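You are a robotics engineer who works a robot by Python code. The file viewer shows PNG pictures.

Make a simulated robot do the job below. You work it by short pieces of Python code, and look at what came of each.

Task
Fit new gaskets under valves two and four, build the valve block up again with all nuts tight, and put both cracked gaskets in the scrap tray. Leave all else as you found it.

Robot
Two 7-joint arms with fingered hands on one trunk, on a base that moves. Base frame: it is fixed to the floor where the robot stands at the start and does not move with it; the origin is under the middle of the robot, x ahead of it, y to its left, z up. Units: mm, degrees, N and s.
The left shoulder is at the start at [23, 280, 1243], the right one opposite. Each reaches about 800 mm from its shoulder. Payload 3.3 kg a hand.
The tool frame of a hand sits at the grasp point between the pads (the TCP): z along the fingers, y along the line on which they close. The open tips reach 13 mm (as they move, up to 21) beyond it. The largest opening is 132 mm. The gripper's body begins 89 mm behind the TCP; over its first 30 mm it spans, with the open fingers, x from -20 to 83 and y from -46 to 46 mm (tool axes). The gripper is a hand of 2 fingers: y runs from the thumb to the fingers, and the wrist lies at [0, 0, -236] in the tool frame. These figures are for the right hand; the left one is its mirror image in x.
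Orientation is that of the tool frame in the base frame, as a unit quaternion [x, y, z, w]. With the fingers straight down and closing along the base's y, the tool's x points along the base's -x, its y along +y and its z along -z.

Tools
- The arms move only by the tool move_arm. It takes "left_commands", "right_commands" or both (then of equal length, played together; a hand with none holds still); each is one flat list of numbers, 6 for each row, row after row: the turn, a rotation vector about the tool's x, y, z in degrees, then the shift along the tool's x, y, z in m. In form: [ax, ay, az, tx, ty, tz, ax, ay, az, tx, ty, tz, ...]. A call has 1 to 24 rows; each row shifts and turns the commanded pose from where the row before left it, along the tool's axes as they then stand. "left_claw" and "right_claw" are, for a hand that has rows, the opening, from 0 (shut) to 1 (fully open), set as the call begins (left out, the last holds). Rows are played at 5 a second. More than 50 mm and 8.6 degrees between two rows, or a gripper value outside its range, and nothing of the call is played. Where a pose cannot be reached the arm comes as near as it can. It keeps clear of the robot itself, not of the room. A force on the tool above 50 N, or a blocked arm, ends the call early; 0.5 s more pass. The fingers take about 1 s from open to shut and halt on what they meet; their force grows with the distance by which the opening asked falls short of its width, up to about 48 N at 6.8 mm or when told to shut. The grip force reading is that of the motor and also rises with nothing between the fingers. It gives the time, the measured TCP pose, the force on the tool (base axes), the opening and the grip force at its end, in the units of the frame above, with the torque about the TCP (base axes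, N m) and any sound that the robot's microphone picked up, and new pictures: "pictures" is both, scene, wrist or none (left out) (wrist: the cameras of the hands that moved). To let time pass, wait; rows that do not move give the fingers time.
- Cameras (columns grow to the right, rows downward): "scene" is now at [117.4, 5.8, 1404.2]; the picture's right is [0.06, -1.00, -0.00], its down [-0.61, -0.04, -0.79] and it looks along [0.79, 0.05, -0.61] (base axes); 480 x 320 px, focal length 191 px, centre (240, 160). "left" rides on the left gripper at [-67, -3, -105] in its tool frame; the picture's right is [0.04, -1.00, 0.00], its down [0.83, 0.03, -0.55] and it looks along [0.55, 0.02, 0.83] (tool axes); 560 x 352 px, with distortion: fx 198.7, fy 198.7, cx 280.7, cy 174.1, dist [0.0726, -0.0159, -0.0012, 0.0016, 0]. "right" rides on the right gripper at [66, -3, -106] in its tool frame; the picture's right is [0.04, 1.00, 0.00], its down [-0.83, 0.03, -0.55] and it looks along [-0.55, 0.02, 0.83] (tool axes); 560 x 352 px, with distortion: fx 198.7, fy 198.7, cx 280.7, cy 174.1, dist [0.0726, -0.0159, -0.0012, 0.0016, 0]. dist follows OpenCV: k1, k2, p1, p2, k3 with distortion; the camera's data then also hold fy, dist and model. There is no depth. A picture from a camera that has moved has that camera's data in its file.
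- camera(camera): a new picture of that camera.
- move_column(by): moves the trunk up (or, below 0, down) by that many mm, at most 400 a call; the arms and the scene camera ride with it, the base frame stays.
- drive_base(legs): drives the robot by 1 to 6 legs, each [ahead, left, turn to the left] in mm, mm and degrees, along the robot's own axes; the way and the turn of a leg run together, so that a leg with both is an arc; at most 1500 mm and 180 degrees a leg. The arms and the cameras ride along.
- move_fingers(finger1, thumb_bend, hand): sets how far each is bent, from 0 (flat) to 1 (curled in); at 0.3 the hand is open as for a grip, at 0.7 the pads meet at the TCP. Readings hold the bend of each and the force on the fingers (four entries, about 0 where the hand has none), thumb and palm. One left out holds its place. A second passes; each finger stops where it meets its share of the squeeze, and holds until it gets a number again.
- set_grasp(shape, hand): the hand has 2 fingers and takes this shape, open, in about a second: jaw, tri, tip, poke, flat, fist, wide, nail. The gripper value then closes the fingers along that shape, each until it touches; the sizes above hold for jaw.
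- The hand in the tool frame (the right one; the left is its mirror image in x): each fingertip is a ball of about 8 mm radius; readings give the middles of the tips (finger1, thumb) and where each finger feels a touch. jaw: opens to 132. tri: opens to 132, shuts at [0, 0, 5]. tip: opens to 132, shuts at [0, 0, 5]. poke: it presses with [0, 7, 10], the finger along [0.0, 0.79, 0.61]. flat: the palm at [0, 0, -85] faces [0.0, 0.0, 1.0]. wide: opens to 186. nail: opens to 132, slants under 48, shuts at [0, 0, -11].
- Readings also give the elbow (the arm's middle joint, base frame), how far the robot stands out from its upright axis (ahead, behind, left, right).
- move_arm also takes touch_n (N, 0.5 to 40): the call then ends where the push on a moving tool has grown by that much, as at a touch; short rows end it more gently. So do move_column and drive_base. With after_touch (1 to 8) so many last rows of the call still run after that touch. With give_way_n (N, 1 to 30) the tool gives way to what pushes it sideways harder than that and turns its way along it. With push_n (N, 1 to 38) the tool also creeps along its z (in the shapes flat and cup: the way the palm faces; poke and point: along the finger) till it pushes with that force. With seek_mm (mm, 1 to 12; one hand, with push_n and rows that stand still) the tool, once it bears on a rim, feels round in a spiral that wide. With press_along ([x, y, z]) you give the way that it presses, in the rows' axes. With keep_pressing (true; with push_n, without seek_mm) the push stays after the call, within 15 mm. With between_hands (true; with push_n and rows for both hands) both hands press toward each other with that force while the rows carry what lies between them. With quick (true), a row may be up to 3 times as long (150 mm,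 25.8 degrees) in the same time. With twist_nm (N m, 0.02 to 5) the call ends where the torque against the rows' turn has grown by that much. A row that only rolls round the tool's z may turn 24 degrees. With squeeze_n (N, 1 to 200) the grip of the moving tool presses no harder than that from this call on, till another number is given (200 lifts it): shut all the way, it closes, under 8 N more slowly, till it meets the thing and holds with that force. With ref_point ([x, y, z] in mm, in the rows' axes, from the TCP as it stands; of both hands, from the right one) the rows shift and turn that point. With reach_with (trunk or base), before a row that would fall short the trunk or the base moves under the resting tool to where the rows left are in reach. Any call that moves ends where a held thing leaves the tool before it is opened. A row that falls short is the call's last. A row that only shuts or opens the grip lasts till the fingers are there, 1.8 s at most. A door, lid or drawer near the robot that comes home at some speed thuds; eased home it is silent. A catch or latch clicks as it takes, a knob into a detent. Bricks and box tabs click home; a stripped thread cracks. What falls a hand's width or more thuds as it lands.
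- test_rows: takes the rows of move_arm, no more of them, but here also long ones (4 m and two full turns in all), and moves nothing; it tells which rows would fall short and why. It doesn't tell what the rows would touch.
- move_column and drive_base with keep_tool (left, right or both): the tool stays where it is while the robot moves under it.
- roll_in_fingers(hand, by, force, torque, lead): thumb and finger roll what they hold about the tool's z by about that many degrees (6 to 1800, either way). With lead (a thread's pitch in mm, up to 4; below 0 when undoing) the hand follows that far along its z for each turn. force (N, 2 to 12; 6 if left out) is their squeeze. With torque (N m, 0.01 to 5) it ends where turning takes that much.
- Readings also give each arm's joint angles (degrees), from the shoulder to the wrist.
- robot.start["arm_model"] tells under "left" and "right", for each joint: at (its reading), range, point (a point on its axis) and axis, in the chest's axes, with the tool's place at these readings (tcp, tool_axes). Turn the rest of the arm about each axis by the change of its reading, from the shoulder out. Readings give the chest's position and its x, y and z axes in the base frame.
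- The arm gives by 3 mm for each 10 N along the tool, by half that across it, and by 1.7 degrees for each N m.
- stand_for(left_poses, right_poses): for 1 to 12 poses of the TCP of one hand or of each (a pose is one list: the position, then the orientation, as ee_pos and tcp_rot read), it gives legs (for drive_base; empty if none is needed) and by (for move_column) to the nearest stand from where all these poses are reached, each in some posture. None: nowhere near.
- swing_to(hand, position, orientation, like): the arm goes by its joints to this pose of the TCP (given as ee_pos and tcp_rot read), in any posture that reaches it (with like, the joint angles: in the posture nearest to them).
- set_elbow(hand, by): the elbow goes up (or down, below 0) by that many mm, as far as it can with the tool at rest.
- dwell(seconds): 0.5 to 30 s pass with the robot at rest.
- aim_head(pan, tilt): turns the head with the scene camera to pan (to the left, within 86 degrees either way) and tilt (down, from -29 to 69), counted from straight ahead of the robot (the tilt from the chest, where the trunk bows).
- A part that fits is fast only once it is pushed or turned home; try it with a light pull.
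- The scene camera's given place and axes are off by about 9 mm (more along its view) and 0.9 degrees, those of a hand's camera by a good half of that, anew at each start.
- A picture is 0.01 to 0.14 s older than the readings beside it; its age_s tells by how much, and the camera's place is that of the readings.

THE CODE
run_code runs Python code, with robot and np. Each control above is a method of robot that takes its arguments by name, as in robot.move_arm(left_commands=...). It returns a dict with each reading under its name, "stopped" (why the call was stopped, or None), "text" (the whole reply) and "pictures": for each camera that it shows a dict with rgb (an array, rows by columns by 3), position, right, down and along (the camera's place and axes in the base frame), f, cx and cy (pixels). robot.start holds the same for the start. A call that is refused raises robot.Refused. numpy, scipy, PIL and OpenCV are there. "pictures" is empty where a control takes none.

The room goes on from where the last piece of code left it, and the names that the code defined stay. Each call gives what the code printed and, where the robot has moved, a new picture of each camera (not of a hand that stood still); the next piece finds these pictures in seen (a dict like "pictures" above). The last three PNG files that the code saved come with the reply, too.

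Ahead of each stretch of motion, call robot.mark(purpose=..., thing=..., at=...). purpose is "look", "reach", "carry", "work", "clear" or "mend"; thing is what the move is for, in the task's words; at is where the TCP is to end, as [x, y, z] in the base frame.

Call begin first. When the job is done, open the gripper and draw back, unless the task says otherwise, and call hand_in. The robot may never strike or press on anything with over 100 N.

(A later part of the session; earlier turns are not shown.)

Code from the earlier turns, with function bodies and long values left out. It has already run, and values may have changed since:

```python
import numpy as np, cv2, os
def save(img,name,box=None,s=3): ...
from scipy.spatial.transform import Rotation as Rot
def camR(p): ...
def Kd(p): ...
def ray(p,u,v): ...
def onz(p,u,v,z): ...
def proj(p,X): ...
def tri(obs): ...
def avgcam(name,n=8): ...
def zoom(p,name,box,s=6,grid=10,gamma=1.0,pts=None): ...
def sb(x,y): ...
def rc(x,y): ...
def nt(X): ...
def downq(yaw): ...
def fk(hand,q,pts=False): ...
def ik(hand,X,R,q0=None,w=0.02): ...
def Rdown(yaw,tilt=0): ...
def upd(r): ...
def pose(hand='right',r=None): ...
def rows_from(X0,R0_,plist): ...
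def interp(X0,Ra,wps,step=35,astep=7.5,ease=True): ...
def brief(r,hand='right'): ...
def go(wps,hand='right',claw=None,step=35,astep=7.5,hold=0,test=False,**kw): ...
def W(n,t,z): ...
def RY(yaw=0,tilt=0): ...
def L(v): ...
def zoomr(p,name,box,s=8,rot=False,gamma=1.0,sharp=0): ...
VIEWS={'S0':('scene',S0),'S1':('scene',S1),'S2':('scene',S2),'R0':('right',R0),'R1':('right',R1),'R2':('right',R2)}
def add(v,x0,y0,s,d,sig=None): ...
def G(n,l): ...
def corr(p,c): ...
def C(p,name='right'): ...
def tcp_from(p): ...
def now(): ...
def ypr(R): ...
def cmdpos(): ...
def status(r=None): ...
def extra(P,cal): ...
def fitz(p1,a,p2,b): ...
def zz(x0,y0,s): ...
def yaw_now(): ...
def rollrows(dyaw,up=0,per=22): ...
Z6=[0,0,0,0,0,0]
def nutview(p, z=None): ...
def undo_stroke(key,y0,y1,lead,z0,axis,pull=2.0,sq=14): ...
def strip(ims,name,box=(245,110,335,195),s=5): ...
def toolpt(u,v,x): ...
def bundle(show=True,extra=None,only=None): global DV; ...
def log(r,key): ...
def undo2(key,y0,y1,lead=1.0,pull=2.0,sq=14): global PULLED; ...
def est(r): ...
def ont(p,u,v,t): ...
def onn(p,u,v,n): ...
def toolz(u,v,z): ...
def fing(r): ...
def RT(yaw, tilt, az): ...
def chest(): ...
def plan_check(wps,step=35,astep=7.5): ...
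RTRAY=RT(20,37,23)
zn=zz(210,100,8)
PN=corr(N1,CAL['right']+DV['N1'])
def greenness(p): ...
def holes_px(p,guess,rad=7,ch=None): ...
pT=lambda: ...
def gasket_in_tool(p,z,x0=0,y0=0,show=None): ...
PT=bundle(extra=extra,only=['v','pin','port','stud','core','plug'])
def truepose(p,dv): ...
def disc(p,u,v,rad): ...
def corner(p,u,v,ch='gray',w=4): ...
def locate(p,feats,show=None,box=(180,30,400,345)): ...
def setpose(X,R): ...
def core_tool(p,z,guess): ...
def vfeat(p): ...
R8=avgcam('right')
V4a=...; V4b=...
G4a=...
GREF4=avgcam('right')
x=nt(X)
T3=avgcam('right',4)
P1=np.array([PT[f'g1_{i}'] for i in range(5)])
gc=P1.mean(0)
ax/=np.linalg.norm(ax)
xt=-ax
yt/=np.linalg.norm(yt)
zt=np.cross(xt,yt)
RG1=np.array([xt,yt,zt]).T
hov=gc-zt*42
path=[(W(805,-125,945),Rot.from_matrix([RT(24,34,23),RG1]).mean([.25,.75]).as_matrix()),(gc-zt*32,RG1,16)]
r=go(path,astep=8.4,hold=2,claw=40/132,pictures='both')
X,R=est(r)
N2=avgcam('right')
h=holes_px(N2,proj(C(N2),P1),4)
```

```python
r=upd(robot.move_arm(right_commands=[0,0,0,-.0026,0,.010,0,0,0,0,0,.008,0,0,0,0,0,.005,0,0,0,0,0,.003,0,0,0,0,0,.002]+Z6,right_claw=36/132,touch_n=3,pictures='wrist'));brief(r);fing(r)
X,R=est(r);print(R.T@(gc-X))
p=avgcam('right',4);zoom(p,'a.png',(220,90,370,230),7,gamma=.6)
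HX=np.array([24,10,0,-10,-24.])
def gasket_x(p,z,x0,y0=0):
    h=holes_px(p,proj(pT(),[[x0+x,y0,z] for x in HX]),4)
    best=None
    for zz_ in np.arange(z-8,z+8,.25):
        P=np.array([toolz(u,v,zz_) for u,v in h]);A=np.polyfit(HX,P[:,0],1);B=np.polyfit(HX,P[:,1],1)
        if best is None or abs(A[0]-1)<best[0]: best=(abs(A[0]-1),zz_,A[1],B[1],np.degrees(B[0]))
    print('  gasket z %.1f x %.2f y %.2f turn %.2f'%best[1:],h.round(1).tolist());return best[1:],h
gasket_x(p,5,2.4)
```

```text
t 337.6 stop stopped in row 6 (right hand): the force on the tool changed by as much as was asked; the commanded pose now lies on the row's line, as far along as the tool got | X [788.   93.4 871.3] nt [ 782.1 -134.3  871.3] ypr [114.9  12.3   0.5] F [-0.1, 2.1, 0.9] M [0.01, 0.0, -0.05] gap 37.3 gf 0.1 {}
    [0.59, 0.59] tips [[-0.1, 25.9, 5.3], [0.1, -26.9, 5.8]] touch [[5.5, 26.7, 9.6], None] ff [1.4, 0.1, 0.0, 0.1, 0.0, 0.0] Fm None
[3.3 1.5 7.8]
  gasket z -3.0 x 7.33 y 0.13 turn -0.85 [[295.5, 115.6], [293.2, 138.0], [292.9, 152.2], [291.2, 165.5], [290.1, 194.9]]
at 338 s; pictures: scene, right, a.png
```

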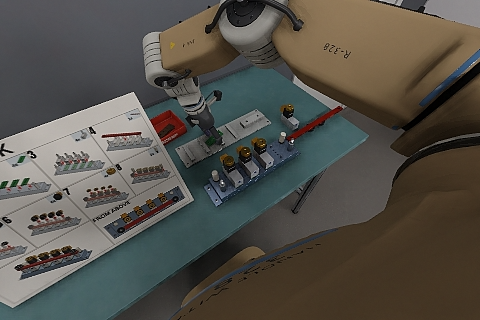

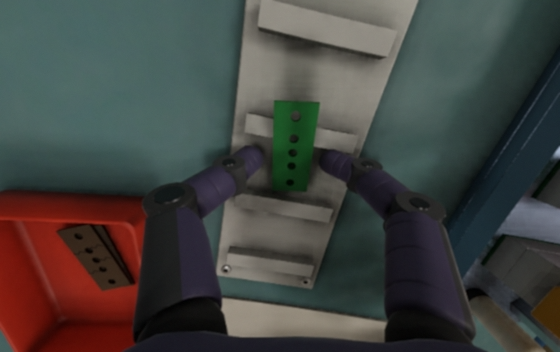

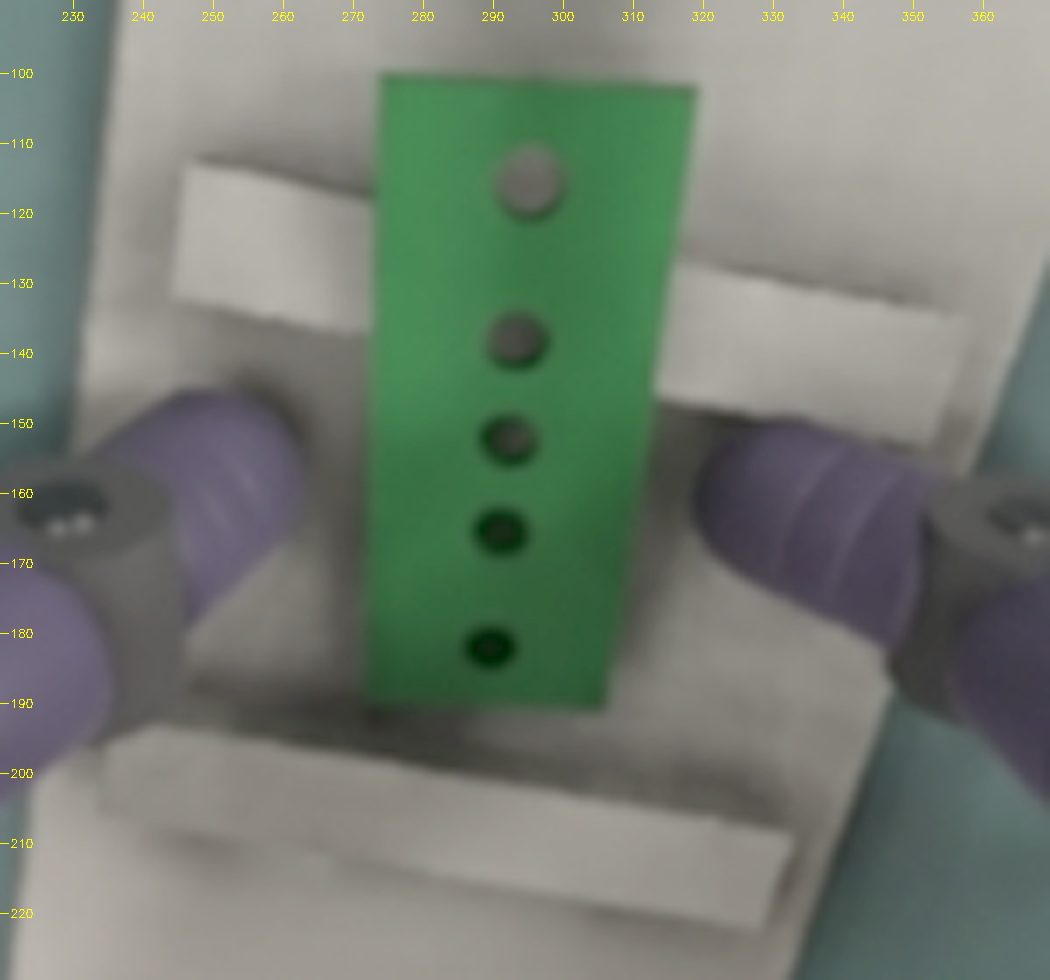

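```python
(zz_,gx,gy,ga),h=gasket_x(p,7.8,3.3,1.2)
dz=min(3.2,zz_-4.8)
r=upd(robot.move_arm(right_commands=[0,0,0,-.002,gy/1000,0,0,0,0,0,0,dz/2000,0,0,0,0,0,dz/2000]+Z6,touch_n=3));brief(r);fing(r)
p=avgcam('right',4);(zz_,gx,gy,ga),h=gasket_x(p,zz_-dz,gx+2,0)
if zz_<7:
    robot.mark(purpose='work',thing='new gasket for valve four (pinch)',at=L(pose()[0]))
    r=upd(robot.move_arm(right_commands=Z6*2,right_claw=0,squeeze_n=7,pictures='wrist'));brief(r);fing(r)
    p=avgcam('right',4);(zz_,gx,gy,ga),h=gasket_x(p,zz_,gx,gy)
zoom(p,'a.png',(220,90,370,230),7,gamma=.6,pts=h)
```

```text
gasket z 9.1 x 3.32 y 0.86 turn 0.20 [[295.5, 115.6], [293.2, 138.0], [292.9, 152.2], [291.2, 165.5], [289.7, 181.8]]
t 339.0 stop stopped in row 4 (right hand): the force on the tool changed by as much as was asked; the commanded pose now lies on the row's line, as far along as the tool got | X [784.9  93.4 871.4] nt [ 779.1 -133.4  871.4] ypr [115.1  12.3   0.5] F [-0.6, -0.4, 1.1] M [-0.01, 0.01, 0.01] gap 36.1 gf 0.0 {}
    [0.59, 0.59] tips [[-0.1, 25.9, 5.3], [1.0, -25.6, 5.3]] touch [[-4.8, 25.9, 16.1], [-5.0, -28.8, 14.0]] ff [1.0, 0.0, 0.0, 0.0, 0.3, 0.0] Fm None
  gasket z 7.6 x 5.51 y -0.69 turn -0.00 [[293.2, 112.4], [290.8, 135.5], [290.9, 150.1], [289.3, 163.6], [287.9, 180.5]]
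at 339 s; pictures: scene, a.png
```

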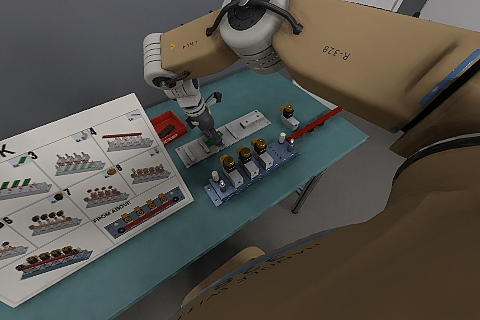

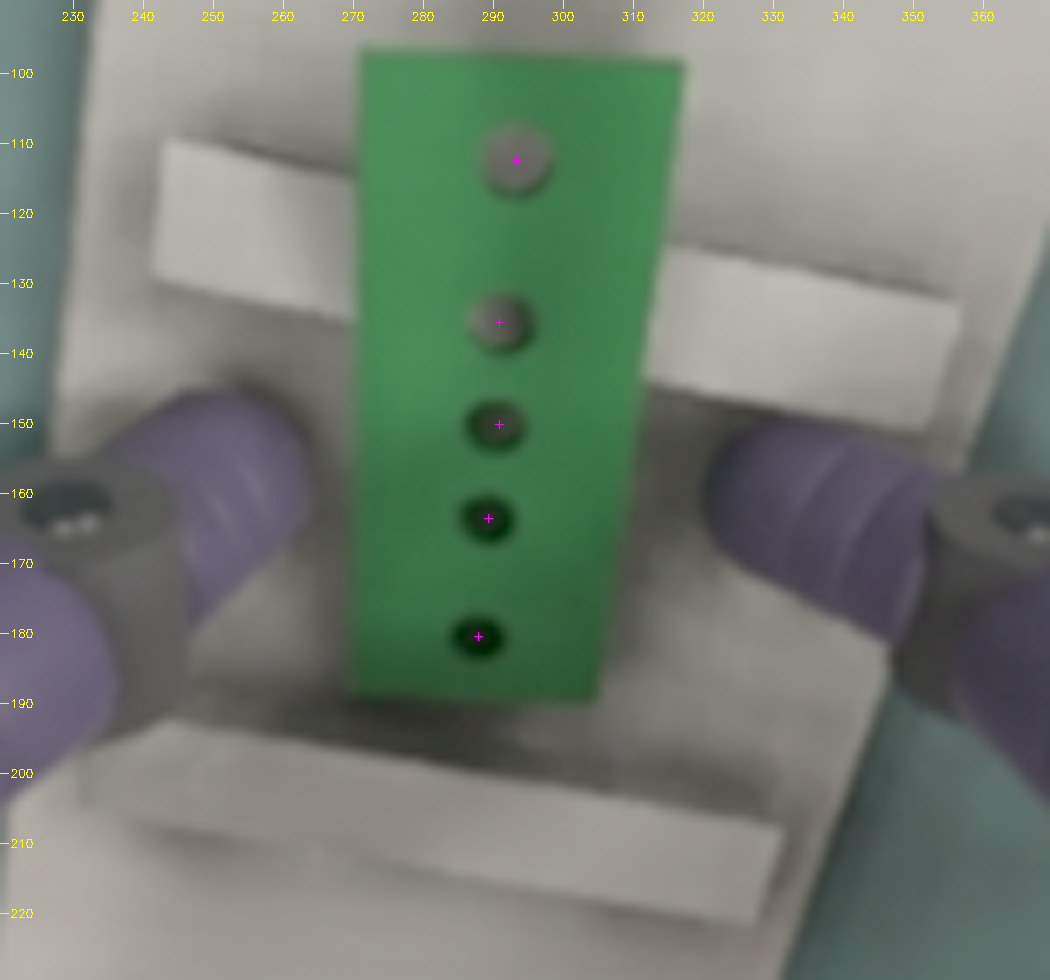

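```python
robot.mark(purpose='work',thing='new gasket for valve four (pinch)',at=L(pose()[0]))
r=upd(robot.move_arm(right_commands=[0,0,0,0,-.0005,0]+Z6*3,right_claw=0,squeeze_n=7));brief(r);fing(r)
p=avgcam('right',4);(zz_,gx,gy,ga),h=gasket_x(p,zz_,gx,0)
robot.mark(purpose='carry',thing='new gasket for valve four (lay it along its rib)',at=L(W(777,-154.5,873)))
if r['right_finger_force']>4:
    X,R=est(r)
    r=go([(X+[0,0,6],R,2),(X+[0,0,20],R,7)],hold=1,pictures='wrist');fing(r)
    p=avgcam('right',4);(zz_,gx,gy,ga),h=gasket_x(p,zz_,gx,gy)
zoom(p,'a.png',(220,80,370,230),7,gamma=.6,pts=h)
```

```text
t 340.3 stop None | X [784.9  93.9 871.8] nt [ 779.2 -132.9  871.8] ypr [115.1  12.3   0.5] F [-0.2, 0.4, 2.5] M [0.01, -0.02, 0.0] gap 21.9 gf 3.5 {}
    [0.64, 0.63] tips [[-0.1, 18.4, 4.7], [0.6, -19.1, 4.2]] touch [[0.1, 13.0, 7.3], [0.3, -12.3, 7.0]] ff [6.2, 0.0, 0.0, 0.0, 6.0, 0.0] Fm [-0.17, -0.22, 1.57]
  gasket z 8.1 x 5.83 y 0.07 turn -0.17 [[294.5, 111.6], [292.1, 134.8], [291.8, 149.4], [290.6, 162.9], [289.1, 179.7]]
at 340 s; pictures: scene, right, a.png
```

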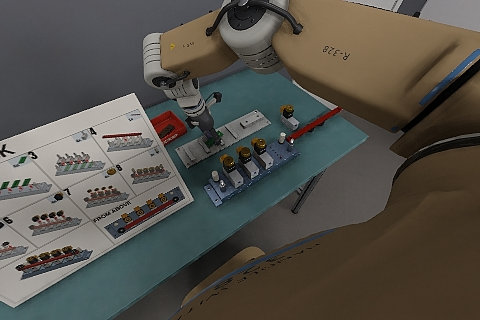

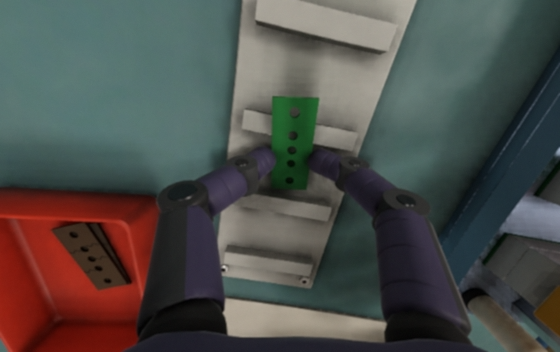

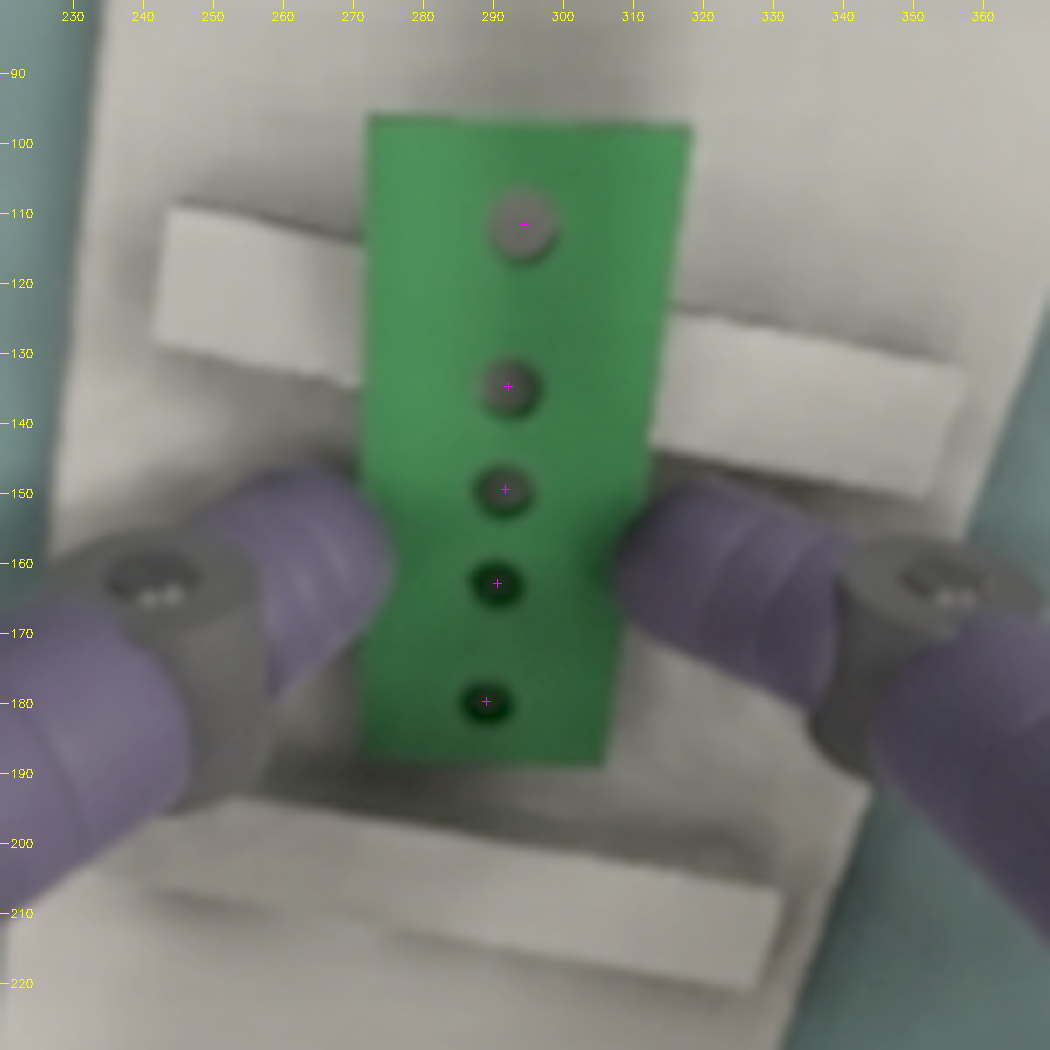

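```python
X,R=est(r)
r=go([(X+[0,0,6],R,2),(X+[0,0,20],R,7)],hold=1,pictures='wrist');fing(r)
p=avgcam('right',4);(zz_,gx,gy,ga),h=gasket_x(p,zz_,gx,gy)
zoom(p,'a.png',(220,80,370,230),7,gamma=.6,pts=h)
# ribs from the earlier close view
for nm,cs in {'rib2':[(291,701),(906,724),(899,803)],'rib1':[(247,246),(1002,272),(984,380),(256,352)]}.items():
    print(nm,[nt(onz(PN,*zn(*a),863)) for a in cs])
z2_=zz(220,70,8);print([nt(onz(C(N2),*z2_(*a),863)) for a in [(247,305),(1011,463),(974,590),(231,434)]])
```

```text
t 342.5 stop None | X [785.6  95.2 891.2] nt [ 780.3 -131.8  891.2] ypr [114.9  12.3   0.5] F [0.8, 0.7, 0.5] M [0.01, 0.0, 0.01] gap 17.4 gf 2.8 {}
    [0.67, 0.65] tips [[-0.1, 13.6, 3.9], [0.3, -15.6, 4.0]] touch [[0.0, 7.9, 5.7], [-0.8, -16.4, 13.0]] ff [1.8, 0.0, 0.0, 0.0, 1.9, 0.0] Fm None
  gasket z 9.4 x 6.45 y -4.37 turn 0.75 [[287.2, 109.9], [285.8, 131.9], [284.8, 147.8], [283.6, 161.1], [282.4, 177.7]]
rib2 [array([ 812.8, -158.3,  863. ]), array([ 742.2, -157.1,  863. ]), array([ 741.4, -145.1,  863. ])]
rib1 [array([ 812.7, -212.8,  863. ]), array([ 740.9, -211.9,  863. ]), array([ 740.7, -200.7,  863. ]), array([ 812.8, -201.9,  863. ])]
[array([ 813.4, -157.6,  863. ]), array([ 741.3, -156.9,  863. ]), array([ 741. , -144.8,  863. ]), array([ 813.4, -146.2,  863. ])]
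at 342 s; pictures: scene, right, a.png
```

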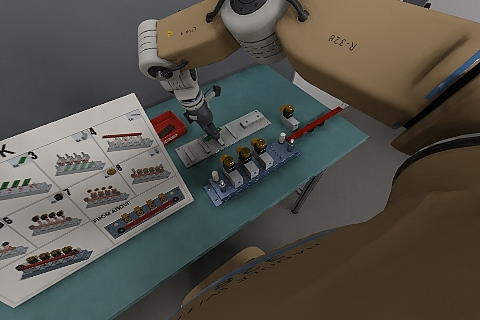

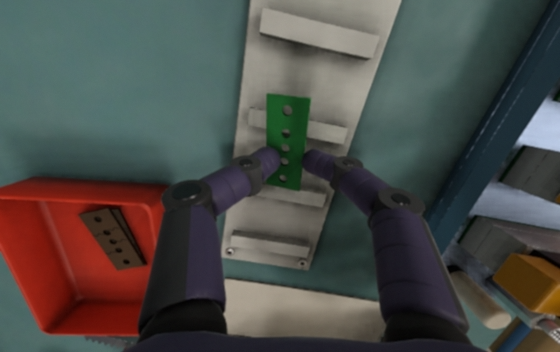

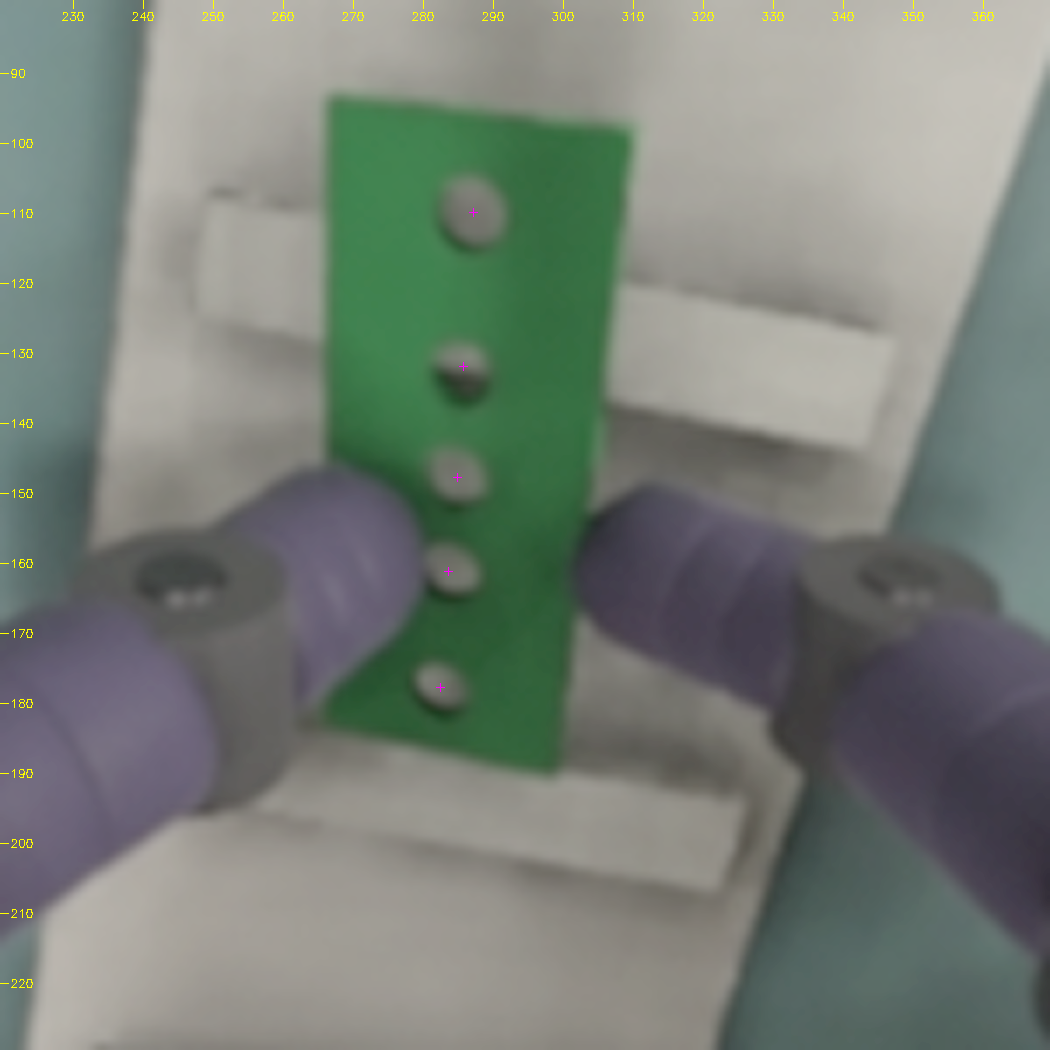

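```python
X,R=est(r)
robot.mark(purpose='carry',thing='new gasket for valve four (lay flat for a lengthwise pinch)',at=L(W(700,-258,867)))
r=go([(W(770,-145,902),RG1),(W(705,-245,898),RY(98)),(W(700,-256,880),RY(98),9)],step=16,astep=3,hold=1,pictures='wrist');fing(r)
est(r)
r=go([(W(700,-256,872),RY(98),4),(W(700,-256,860),RY(98),1.5)],touch_n=2,pictures='both');fing(r)
p=avgcam('right',4);zoom(p,'a.png',(220,80,370,230),7,gamma=.6)
```

```text
t 346.3 stop None | X [743.3 -47.2 878.5] nt [ 699.3 -256.4  878.5] ypr [114.2  -0.3   0.2] F [-0.5, 0.4, -0.2] M [0.03, -0.03, 0.03] gap 17.4 gf 3.3 {}
    [0.67, 0.65] tips [[-0.1, 13.6, 3.9], [0.3, -15.6, 4.0]] touch [[0.2, 7.7, 6.3], [0.3, -16.8, 13.2]] ff [1.7, 0.0, 0.0, 0.0, 1.8, 0.0] Fm None
t 348.7 stop stopped in row 10 (right hand): the force on the tool changed by as much as was asked; the commanded pose now lies on the row's line, as far along as the tool got | X [743.7 -45.9 865.1] nt [ 700.  -255.2  865.1] ypr [114.7   0.3  -0.2] F [-0.4, -0.1, 0.2] M [-0.02, 0.02, 0.0] gap 17.5 gf 4.0 {}
    [0.66, 0.65] tips [[-0.2, 14.8, 4.1], [0.2, -14.8, 4.7]] touch [[0.0, 7.9, 6.6], [-0.2, -16.0, 11.6]] ff [2.3, 0.0, 0.0, 0.1, 3.5, 0.1] Fm None
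at 349 s; pictures: scene, right, a.png
```

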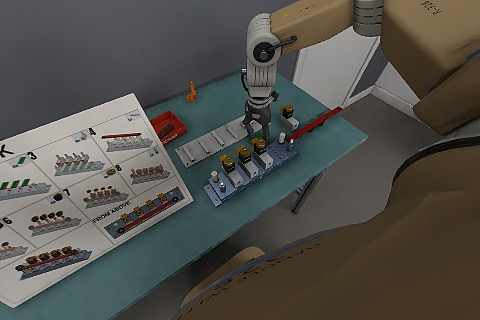

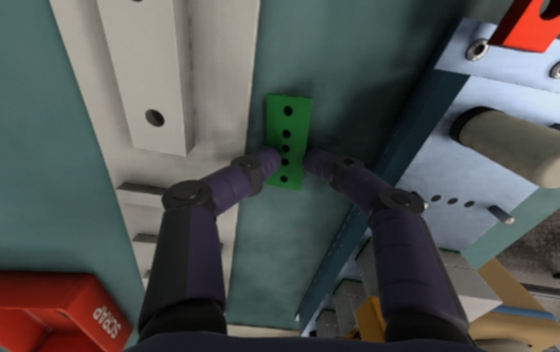

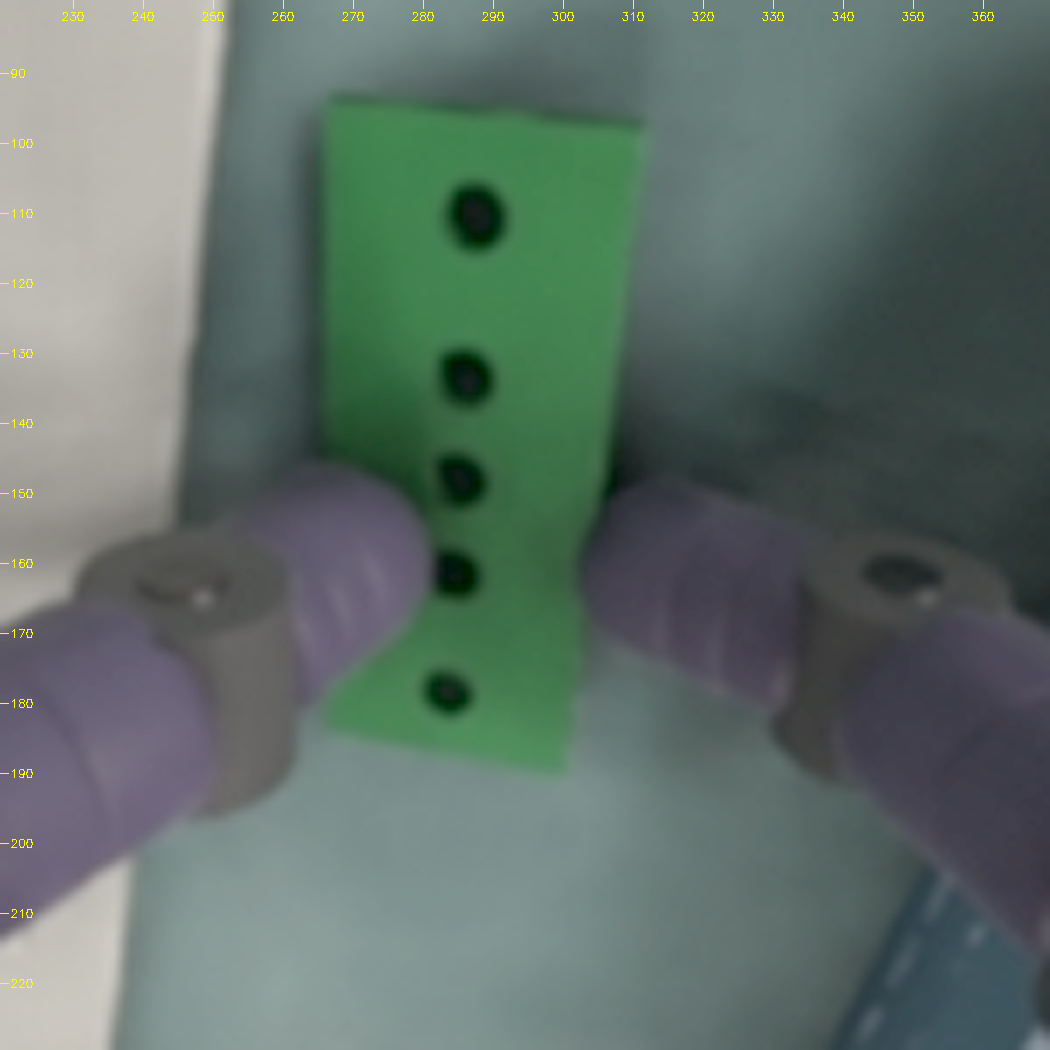

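```python
X,R=est(r);gw=X+R@np.array([6.3,-4,0]);gw=nt(gw);print(gw)
robot.mark(purpose='clear',thing='new gasket for valve four',at=L(X+[0,0,22]))
r=upd(robot.move_arm(right_commands=[0,0,0,0,0,-.001]+Z6,right_claw=44/132));brief(r)
est(r);r=go([(X+[0,0,24],R)],step=12,pictures='wrist');X,R=est(r)
p=avgcam('right',4);(zz_,gx,gy,ga),h=gasket_x(p,X[2]-852,6.3,-4)
zoom(p,'a.png',(220,80,370,230),7,gamma=.6,pts=h)
Pw=np.array([nt(X+R@toolz(u,v,X[2]-852)) for u,v in h]);gw=Pw.mean(0);d=Pw[4]-Pw[0];gyaw=np.degrees(np.arctan2(-d[0],d[1]));print(Pw,gw,gyaw)
go([(W(gw[0],gw[1],905),RY(180+gyaw))],astep=8.4,test=True)
```

```text
[ 705.  -261.7  865. ]
t 349.6 stop None | X [743.7 -45.6 865.6] nt [ 700.1 -254.9  865.6] ypr [114.7   0.3  -0. ] F [-2.4, -1.6, 0.8] M [0.01, 0.01, 0.0] gap 35.4 gf 0.0 {}
t 350.6 stop None | X [743.3 -45.7 887.9] nt [ 699.7 -254.9  887.9] ypr [114.7   0.1  -0.2] F [0.1, -0.4, 1.0] M [-0.02, 0.05, 0.0] gap 43.9 gf 0.0 {}
  gasket z 37.2 x 5.16 y -2.93 turn -0.19 [[287.9, 100.0], [286.9, 120.0], [286.2, 132.7], [285.5, 145.0], [284.6, 160.2]]
[[ 707.9 -283.7  852. ]
 [ 705.8 -269.9  852. ]
 [ 704.4 -260.2  852. ]
 [ 702.9 -250.1  852. ]
 [ 701.  -236.3  852. ]] [ 704.4 -260.   852. ] 8.29863860508226
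11 every row is in reach
right fingertips at the last pose, as now bent (base frame): [[761.0, -77.0, 899.0], [736.0, -22.0, 899.0]]
at 351 s; pictures: scene, right, a.png
```

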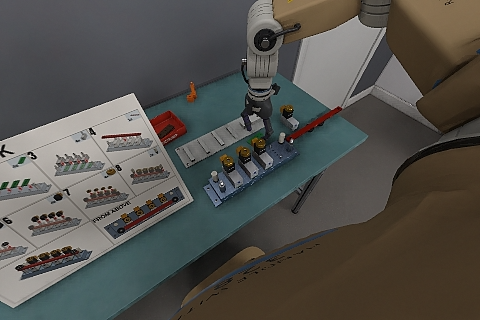

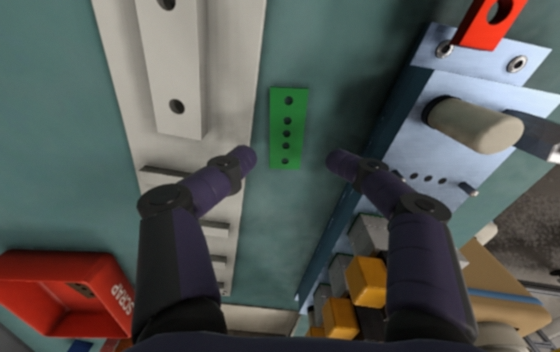

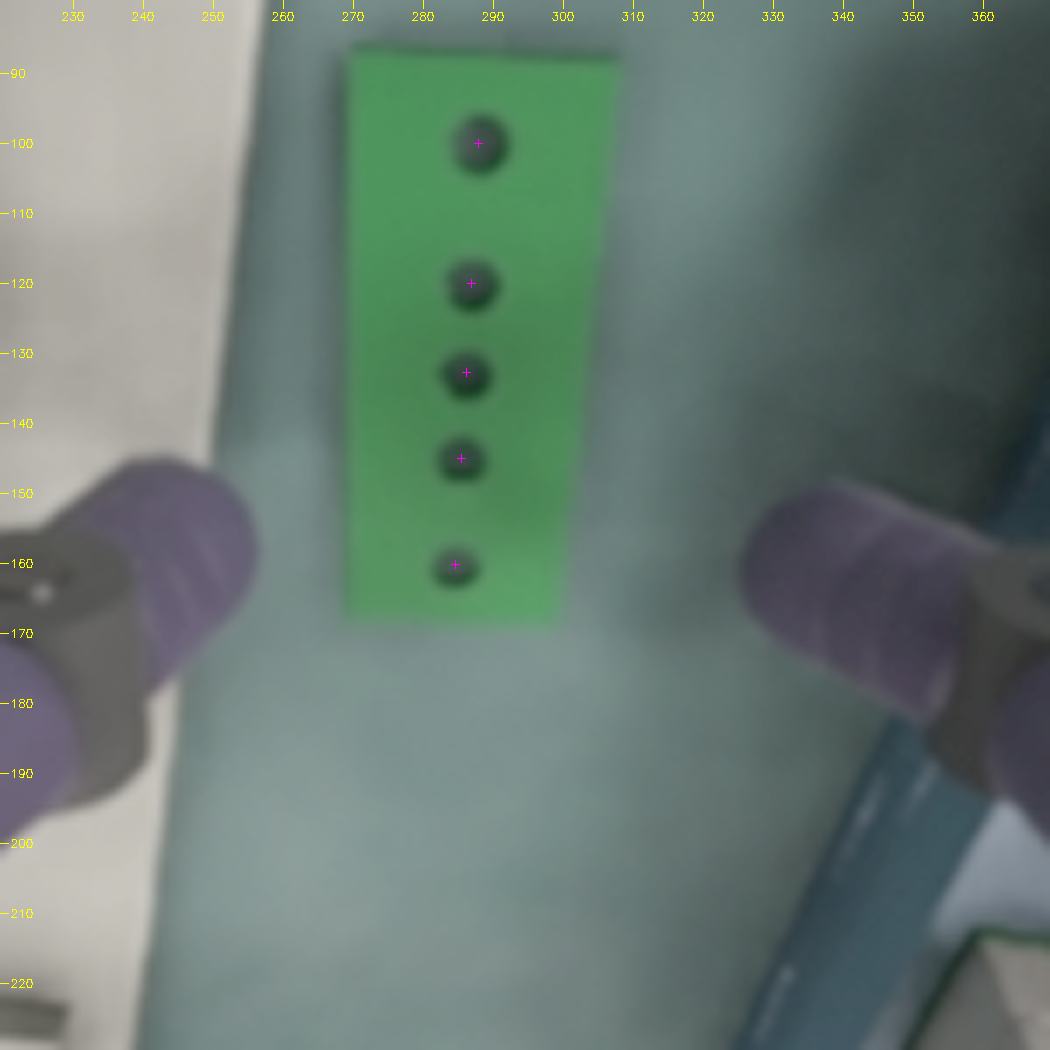

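```python
RG=RY(180+gyaw)
robot.mark(purpose='reach',thing='new gasket for valve four',at=L(W(gw[0],gw[1],853)))
r=go([(W(gw[0],gw[1],905),RG)],astep=8.4,claw=1.0*60/132)
r=upd(robot.set_grasp(shape='nail',hand='right'));est(r)
r=go([(W(gw[0],gw[1],885),RG,5),(W(gw[0],gw[1],862),RG,8)],hold=3,claw=57/132,pictures='both');fing(r)
X,R=est(r);p=avgcam('right',4);c,a,h=gasket_in_tool(p,X[2]-851.5,show='a.png')
```

```text
t 353.1 stop None | X [749.8 -49.6 905.8] nt [ 704.8 -260.5  905.8] ypr [-154.7   -0.2   -0.1] F [-0.6, -0.1, 0.3] M [0.01, 0.02, 0.01] gap 59.1 gf 0.1 {}
t 356.3 stop None | X [749.1 -50.  860.3] nt [ 704.1 -260.7  860.3] ypr [-155.4    0.1    0.2] F [0.0, -1.3, -0.7] M [0.01, 0.03, 0.04] gap 57.2 gf 0.0 {}
    [0.55, 0.4] tips [[0.5, 36.1, -3.7], [-0.2, -36.7, -5.3]] touch None ff [0.1, 0.1, 0.1, 0.1, 0.1, 0.0] Fm [0.53, 0.03, -0.23]
  gasket in tool: x 0.29 y 0.67 turn -0.44 scale 1.010 px [[255.2, 154.8], [276.7, 155.5], [291.7, 156.1], [306.8, 156.4], [328.1, 157.2]]
at 356 s; pictures: scene, right, a.png
```

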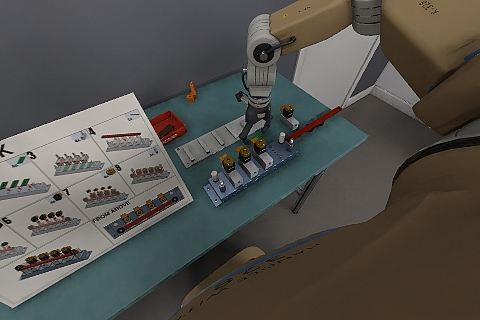

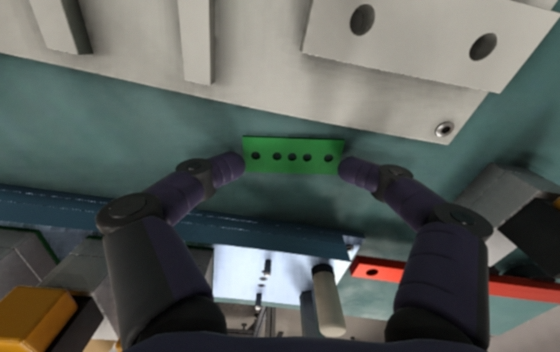

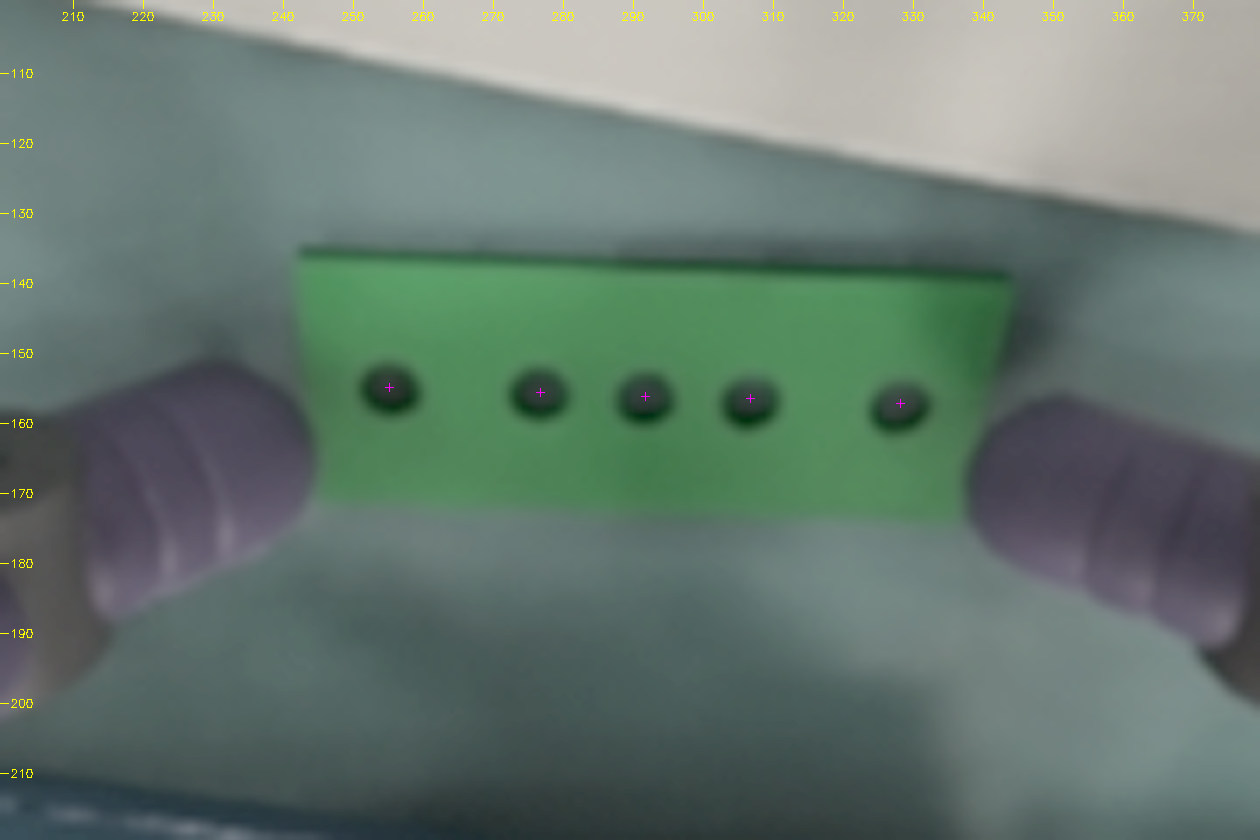

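```python
robot.mark(purpose='work',thing='new gasket for valve four (pinch)',at=L(W(gw[0],gw[1],851)))
r=upd(robot.move_arm(right_commands=[0,0,-.4,.0002,.0009,.002]+[0,0,0,0,0,.0015]*7,touch_n=3));brief(r);fing(r)
r=upd(robot.move_arm(right_commands=Z6*5,push_n=11));brief(r);fing(r)
p=avgcam('right',4);c,a,h=gasket_in_tool(p,1.5,show='b.png')
tt=r.get('right_touch')
if tt and None not in tt and tt[0][1]>c[1]+31.8 and tt[1][1]<c[1]-31.8:
    r=upd(robot.move_arm(right_commands=Z6*6,right_claw=50/132,squeeze_n=12,push_n=11));brief(r);fing(r)
    robot.mark(purpose='carry',thing='new gasket for valve four',at=L(W(605.8,-256.8,882)))
    r=upd(robot.move_arm(right_commands=[0,0,0,0,0,-.001]*5+[0,0,0,0,0,-.004]*3+Z6,pictures='wrist'));brief(r);fing(r)
    p=avgcam('right',6);h=holes_px(p,[(254,161),(276,161.6),(292,162),(307.5,162.6),(330,163.5)],5);print(h)
    zoom(p,'a.png',(200,100,380,220),7,gamma=.6,pts=h)
```

```text
t 358.0 stop stopped in row 6 (right hand): the force on the tool changed by as much as was asked; the commanded pose now lies on the row's line, as far along as the tool got | X [747.9 -48.9 854.4] nt [ 703.2 -259.3  854.4] ypr [-154.8   -0.2    0.2] F [0.0, -0.4, 0.0] M [-0.02, 0.05, 0.02] gap 56.8 gf 0.1 {}
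    [0.54, 0.4] tips [[-0.1, 36.9, -5.2], [-0.2, -36.7, -5.3]] touch [None, [1.3, -36.1, 5.8]] ff [0.0, 0.0, 0.0, 0.0, 0.4, 0.0] Fm None
t 359.4 stop None | X [749.3 -50.6 852.8] nt [ 704.1 -261.3  852.8] ypr [-154.8    0.     0. ] F [-1.6, -1.1, 11.1] M [0.14, 0.07, 0.04] gap 56.2 gf 0.0 {}
    [0.54, 0.4] tips [[-0.1, 36.9, -5.2], [0.4, -37.6, -6.3]] touch [[0.2, 34.8, 3.9], [-0.2, -34.3, 5.0]] ff [3.7, 0.1, 0.0, 0.0, 8.4, 0.1] Fm [-1.0, -0.67, 9.51]
  gasket in tool: x 1.15 y 1.01 turn 0.26 scale 0.999 px [[254.7, 159.1], [277.0, 160.2], [292.8, 161.2], [308.5, 161.7], [330.9, 162.2]]
t 361.5 stop None | X [748.4 -49.1 850.6] nt [ 703.6 -259.6  850.6] ypr [-154.9    0.1    0.1] F [-1.0, 1.2, 10.4] M [0.0, -0.01, -0.03] gap 53.1 gf 12.1 {}
    [0.56, 0.4] tips [[0.2, 34.7, -7.4], [0.3, -35.0, -7.8]] touch [[0.1, 30.9, -0.2], [0.3, -32.6, 0.9]] ff [12.8, 0.0, 0.1, 0.0, 15.1, 0.0] Fm [-0.94, 0.56, 10.05]
t 363.7 stop None | X [748.9 -50.4 864. ] nt [ 703.7 -261.   864. ] ypr [-154.9   -0.2    0.2] F [0.0, 0.1, 0.5] M [-0.01, 0.0, -0.02] gap 53.7 gf 11.6 {}
    [0.56, 0.4] tips [[0.2, 34.7, -7.4], [0.0, -34.7, -7.0]] touch [[1.0, 31.8, 1.2], [0.9, -31.8, 0.7]] ff [9.9, 0.0, 0.0, 0.0, 10.1, 0.0] Fm None
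[[253.  161.1]
 [275.6 162.1]
 [291.6 162.7]
 [307.4 163.3]
 [329.7 164. ]]
at 364 s; pictures: scene, right, b.png, a.png
```

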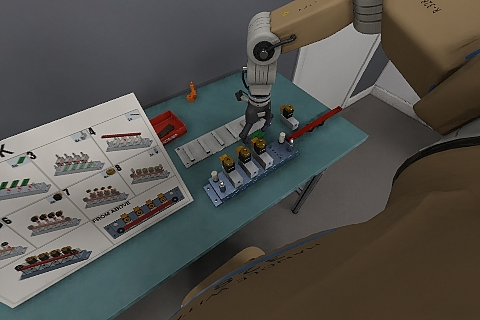

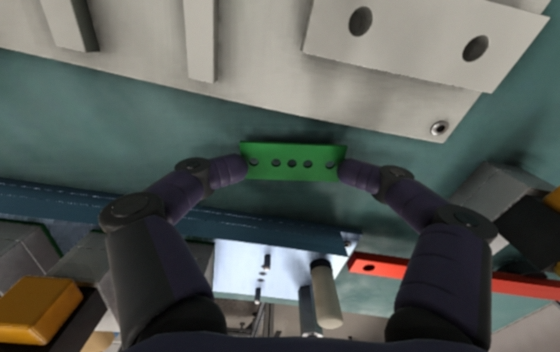

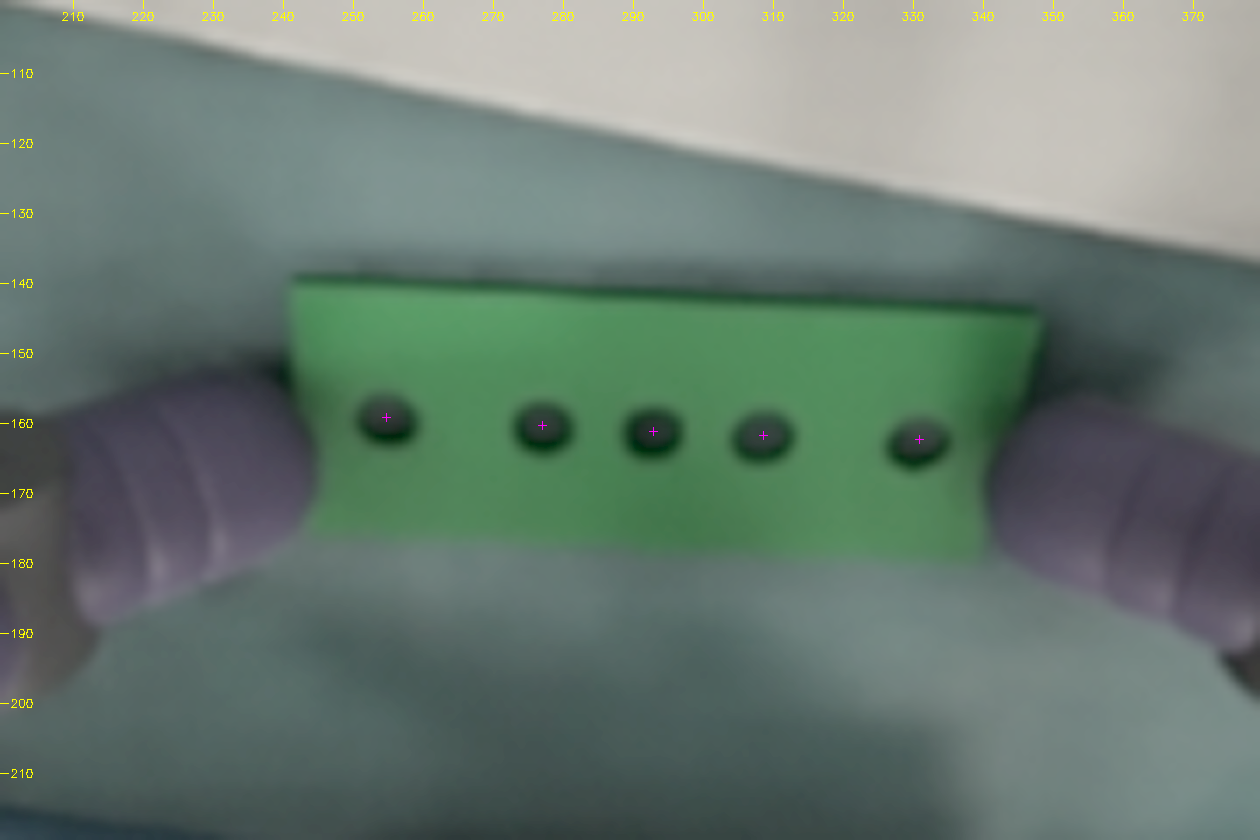

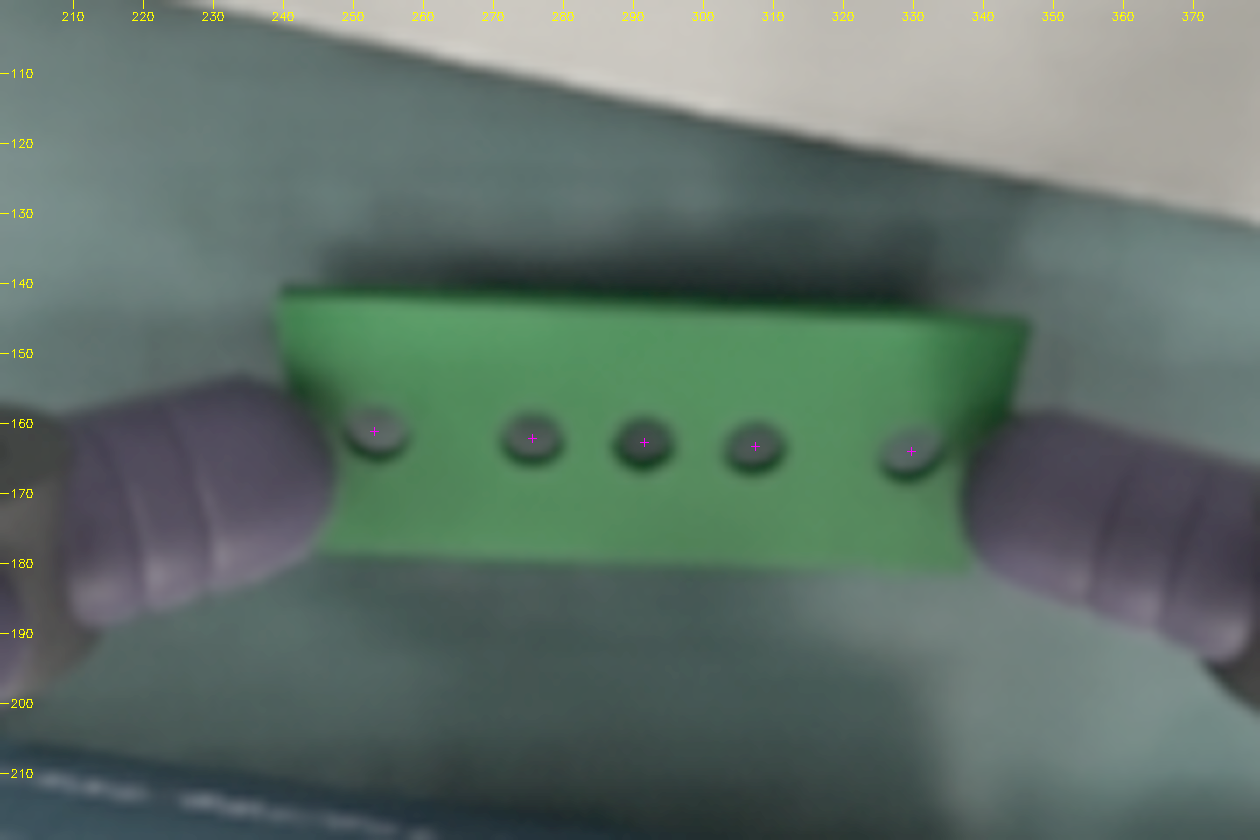

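```python
H4=h.copy()
for k,v in dict(G4a=G4a,GREF4=GREF4,V4a=V4a,V4b=V4b,R8=R8).items(): VIEWS[k]=('right',v)
add('G4a',200,0,4,dict(mR=(140,185),mF=(617,207),scrF=(511,123),plateFR=(607,48),plateBR=(160,29),v3b=(512,832),v3a=(492,927),core3=(253,1060),studR=(521,411)))
add('GREF4',200,0,4,dict(mR=(92,184),mF=(699,205),scrF=(557,101),v3b=(561,964),v3a=(536,1065),studR=(607,492)))
add('V4a',200,0,4,dict(mR=(312,183),mF=(751,197),scrF=(640,120),plateFR=(734,52),plateBR=(320,39),v3a=(599,877),core3=(412,981),studR=(708,378)))
add('V4b',200,0,4,dict(mR=(313,185),mF=(661,198),scrF=(579,135),plateFR=(653,81),plateBR=(319,68),core3=(392,826),studR=(606,333)))
add('R8',200,10,4,dict(mR=(294,144),mF=(670,153),scrF=(580,88),plateFR=(659,30),v3b=(577,668),v3a=(557,755),core3=(385,828),studR=(610,299),core4=(408,601),silR=(369,283)))
add('R5',220,70,6,dict(mF=(315,165),scrF=(254,213),v3b=(1050,294)))
PT=bundle(extra=extra,only=['m','scr','stud','core','v3','plate','nut'])
F4={'mR':'c','mF':'c','v3b':'c','v3a':'c'}
Xref4,Rref4=locate(GREF4,F4)
xr=nt(Xref4);tg=np.array([xr[0]+0.2,xr[1]+0.3]);YG=ypr(Rref4)[0]
X,R=est(r);x=nt(X)
r=go([(W(x[0],x[1],905),RY(178),20),(W(690,-258,950),RY(125)),(W(640,-257,955),RY(92)),(W(tg[0]+3,tg[1],940),RY(YG),18),(W(tg[0],tg[1],912),RY(YG),14)],step=30,astep=8.4,hold=2,pictures='both');fing(r)
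p=avgcam('right',6);X,R=locate(p,F4,'a.png',(200,0,420,340));print(tg,YG,holes_px(p,H4,5))
```

```text
rms 0.72 {'scene': [-1.26, 4.09, 19.82, -0.31, -0.3, 0.96], 'right': [-5.32, 3.04, -0.19, -0.08, -0.54, -0.18]} sd [0.39, 0.49, 0.85, 0.1, 0.1, 0.1]
dv {'V4a': [-0.03, -0.03, 0.4, -0.05, 0.0, -0.01], 'V4b': [-0.58, 0.41, -0.5, -0.02, -0.03, -0.03], 'R8': [0.45, 0.03, 0.02, 0.03, -0.04, -0.01]}
core1 [ 622.5 -100.9  951. ] [0.4 0.5 1. ]
core2 [ 621.6 -153.2  951.3] [0.4 0.4 1. ]
core3 [ 620.7 -205.5  951.7] [0.3 0.4 0.9]
core4 [ 619.6 -257.2  951.6] [0.4 0.4 1. ]
mF [ 568.7 -316.1  879.4] [0.5 0.4 1.1]
mR [ 641.1 -317.3  878.2] [0.5 0.5 1.9]
nutL [593.2 -58.3 935.9] [0.4 0.4 1.1]
nutR [ 588.6 -298.6  936.7] [0.5 0.4 1.2]
plateBL [645.4 -21.  856.2] [0.5 0.6 1.5]
plateBR [ 640.4 -337.1  854. ] [0.6 0.5 3.2]
plateFL [573.5 -20.1 854.1] [0.5 0.6 1.4]
plateFR [ 568.4 -335.9  855.3] [0.5 0.5 1.1]
scrF [ 582.3 -326.7  856.4] [0.5 0.5 1.3]
studL [593.5 -59.1 930.5] [0.6 1.1 1.2]
studR [ 589.7 -299.   930. ] [0.6 0.4 1.6]
v3a [ 574.8 -191.7  912.4] [0.4 0.4 1. ]
v3b [ 574.5 -217.5  911.8] [0.3 0.4 1. ]
  located [605.53, -257.35, 885.88] [88.63, -0.06, 0.09] n 4 res [-0.3, -0.1, 0.1, 0.3, -0.1, -0.4, 0.6, 0.1]
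t 368.0 stop None | X [651.  -73.3 911.6] nt [ 603.4 -255.2  911.6] ypr [105.4   0.1   0.1] F [0.8, 0.1, 0.2] M [-0.02, 0.02, 0.03] gap 53.7 gf 12.5 {}
    [0.56, 0.4] tips [[0.2, 34.7, -7.4], [0.0, -34.7, -7.0]] touch [[0.9, 31.6, 1.6], [0.2, -31.9, 1.3]] ff [10.0, 0.1, 0.0, 0.1, 9.8, 0.1] Fm [0.08, 0.26, -0.57]
  located [604.26, -257.12, 911.66] [89.02, 0.07, -0.16] n 4 res [-0.1, -0.1, 0.2, 0.4, -0.3, -0.5, 0.3, 0.0]
[ 605.7 -257.1] 88.6309812780525 [[253.5 160.6]
 [275.9 161.6]
 [291.6 162.3]
 [307.4 162.8]
 [329.4 163.8]]
at 368 s; pictures: scene, right, a.png
```

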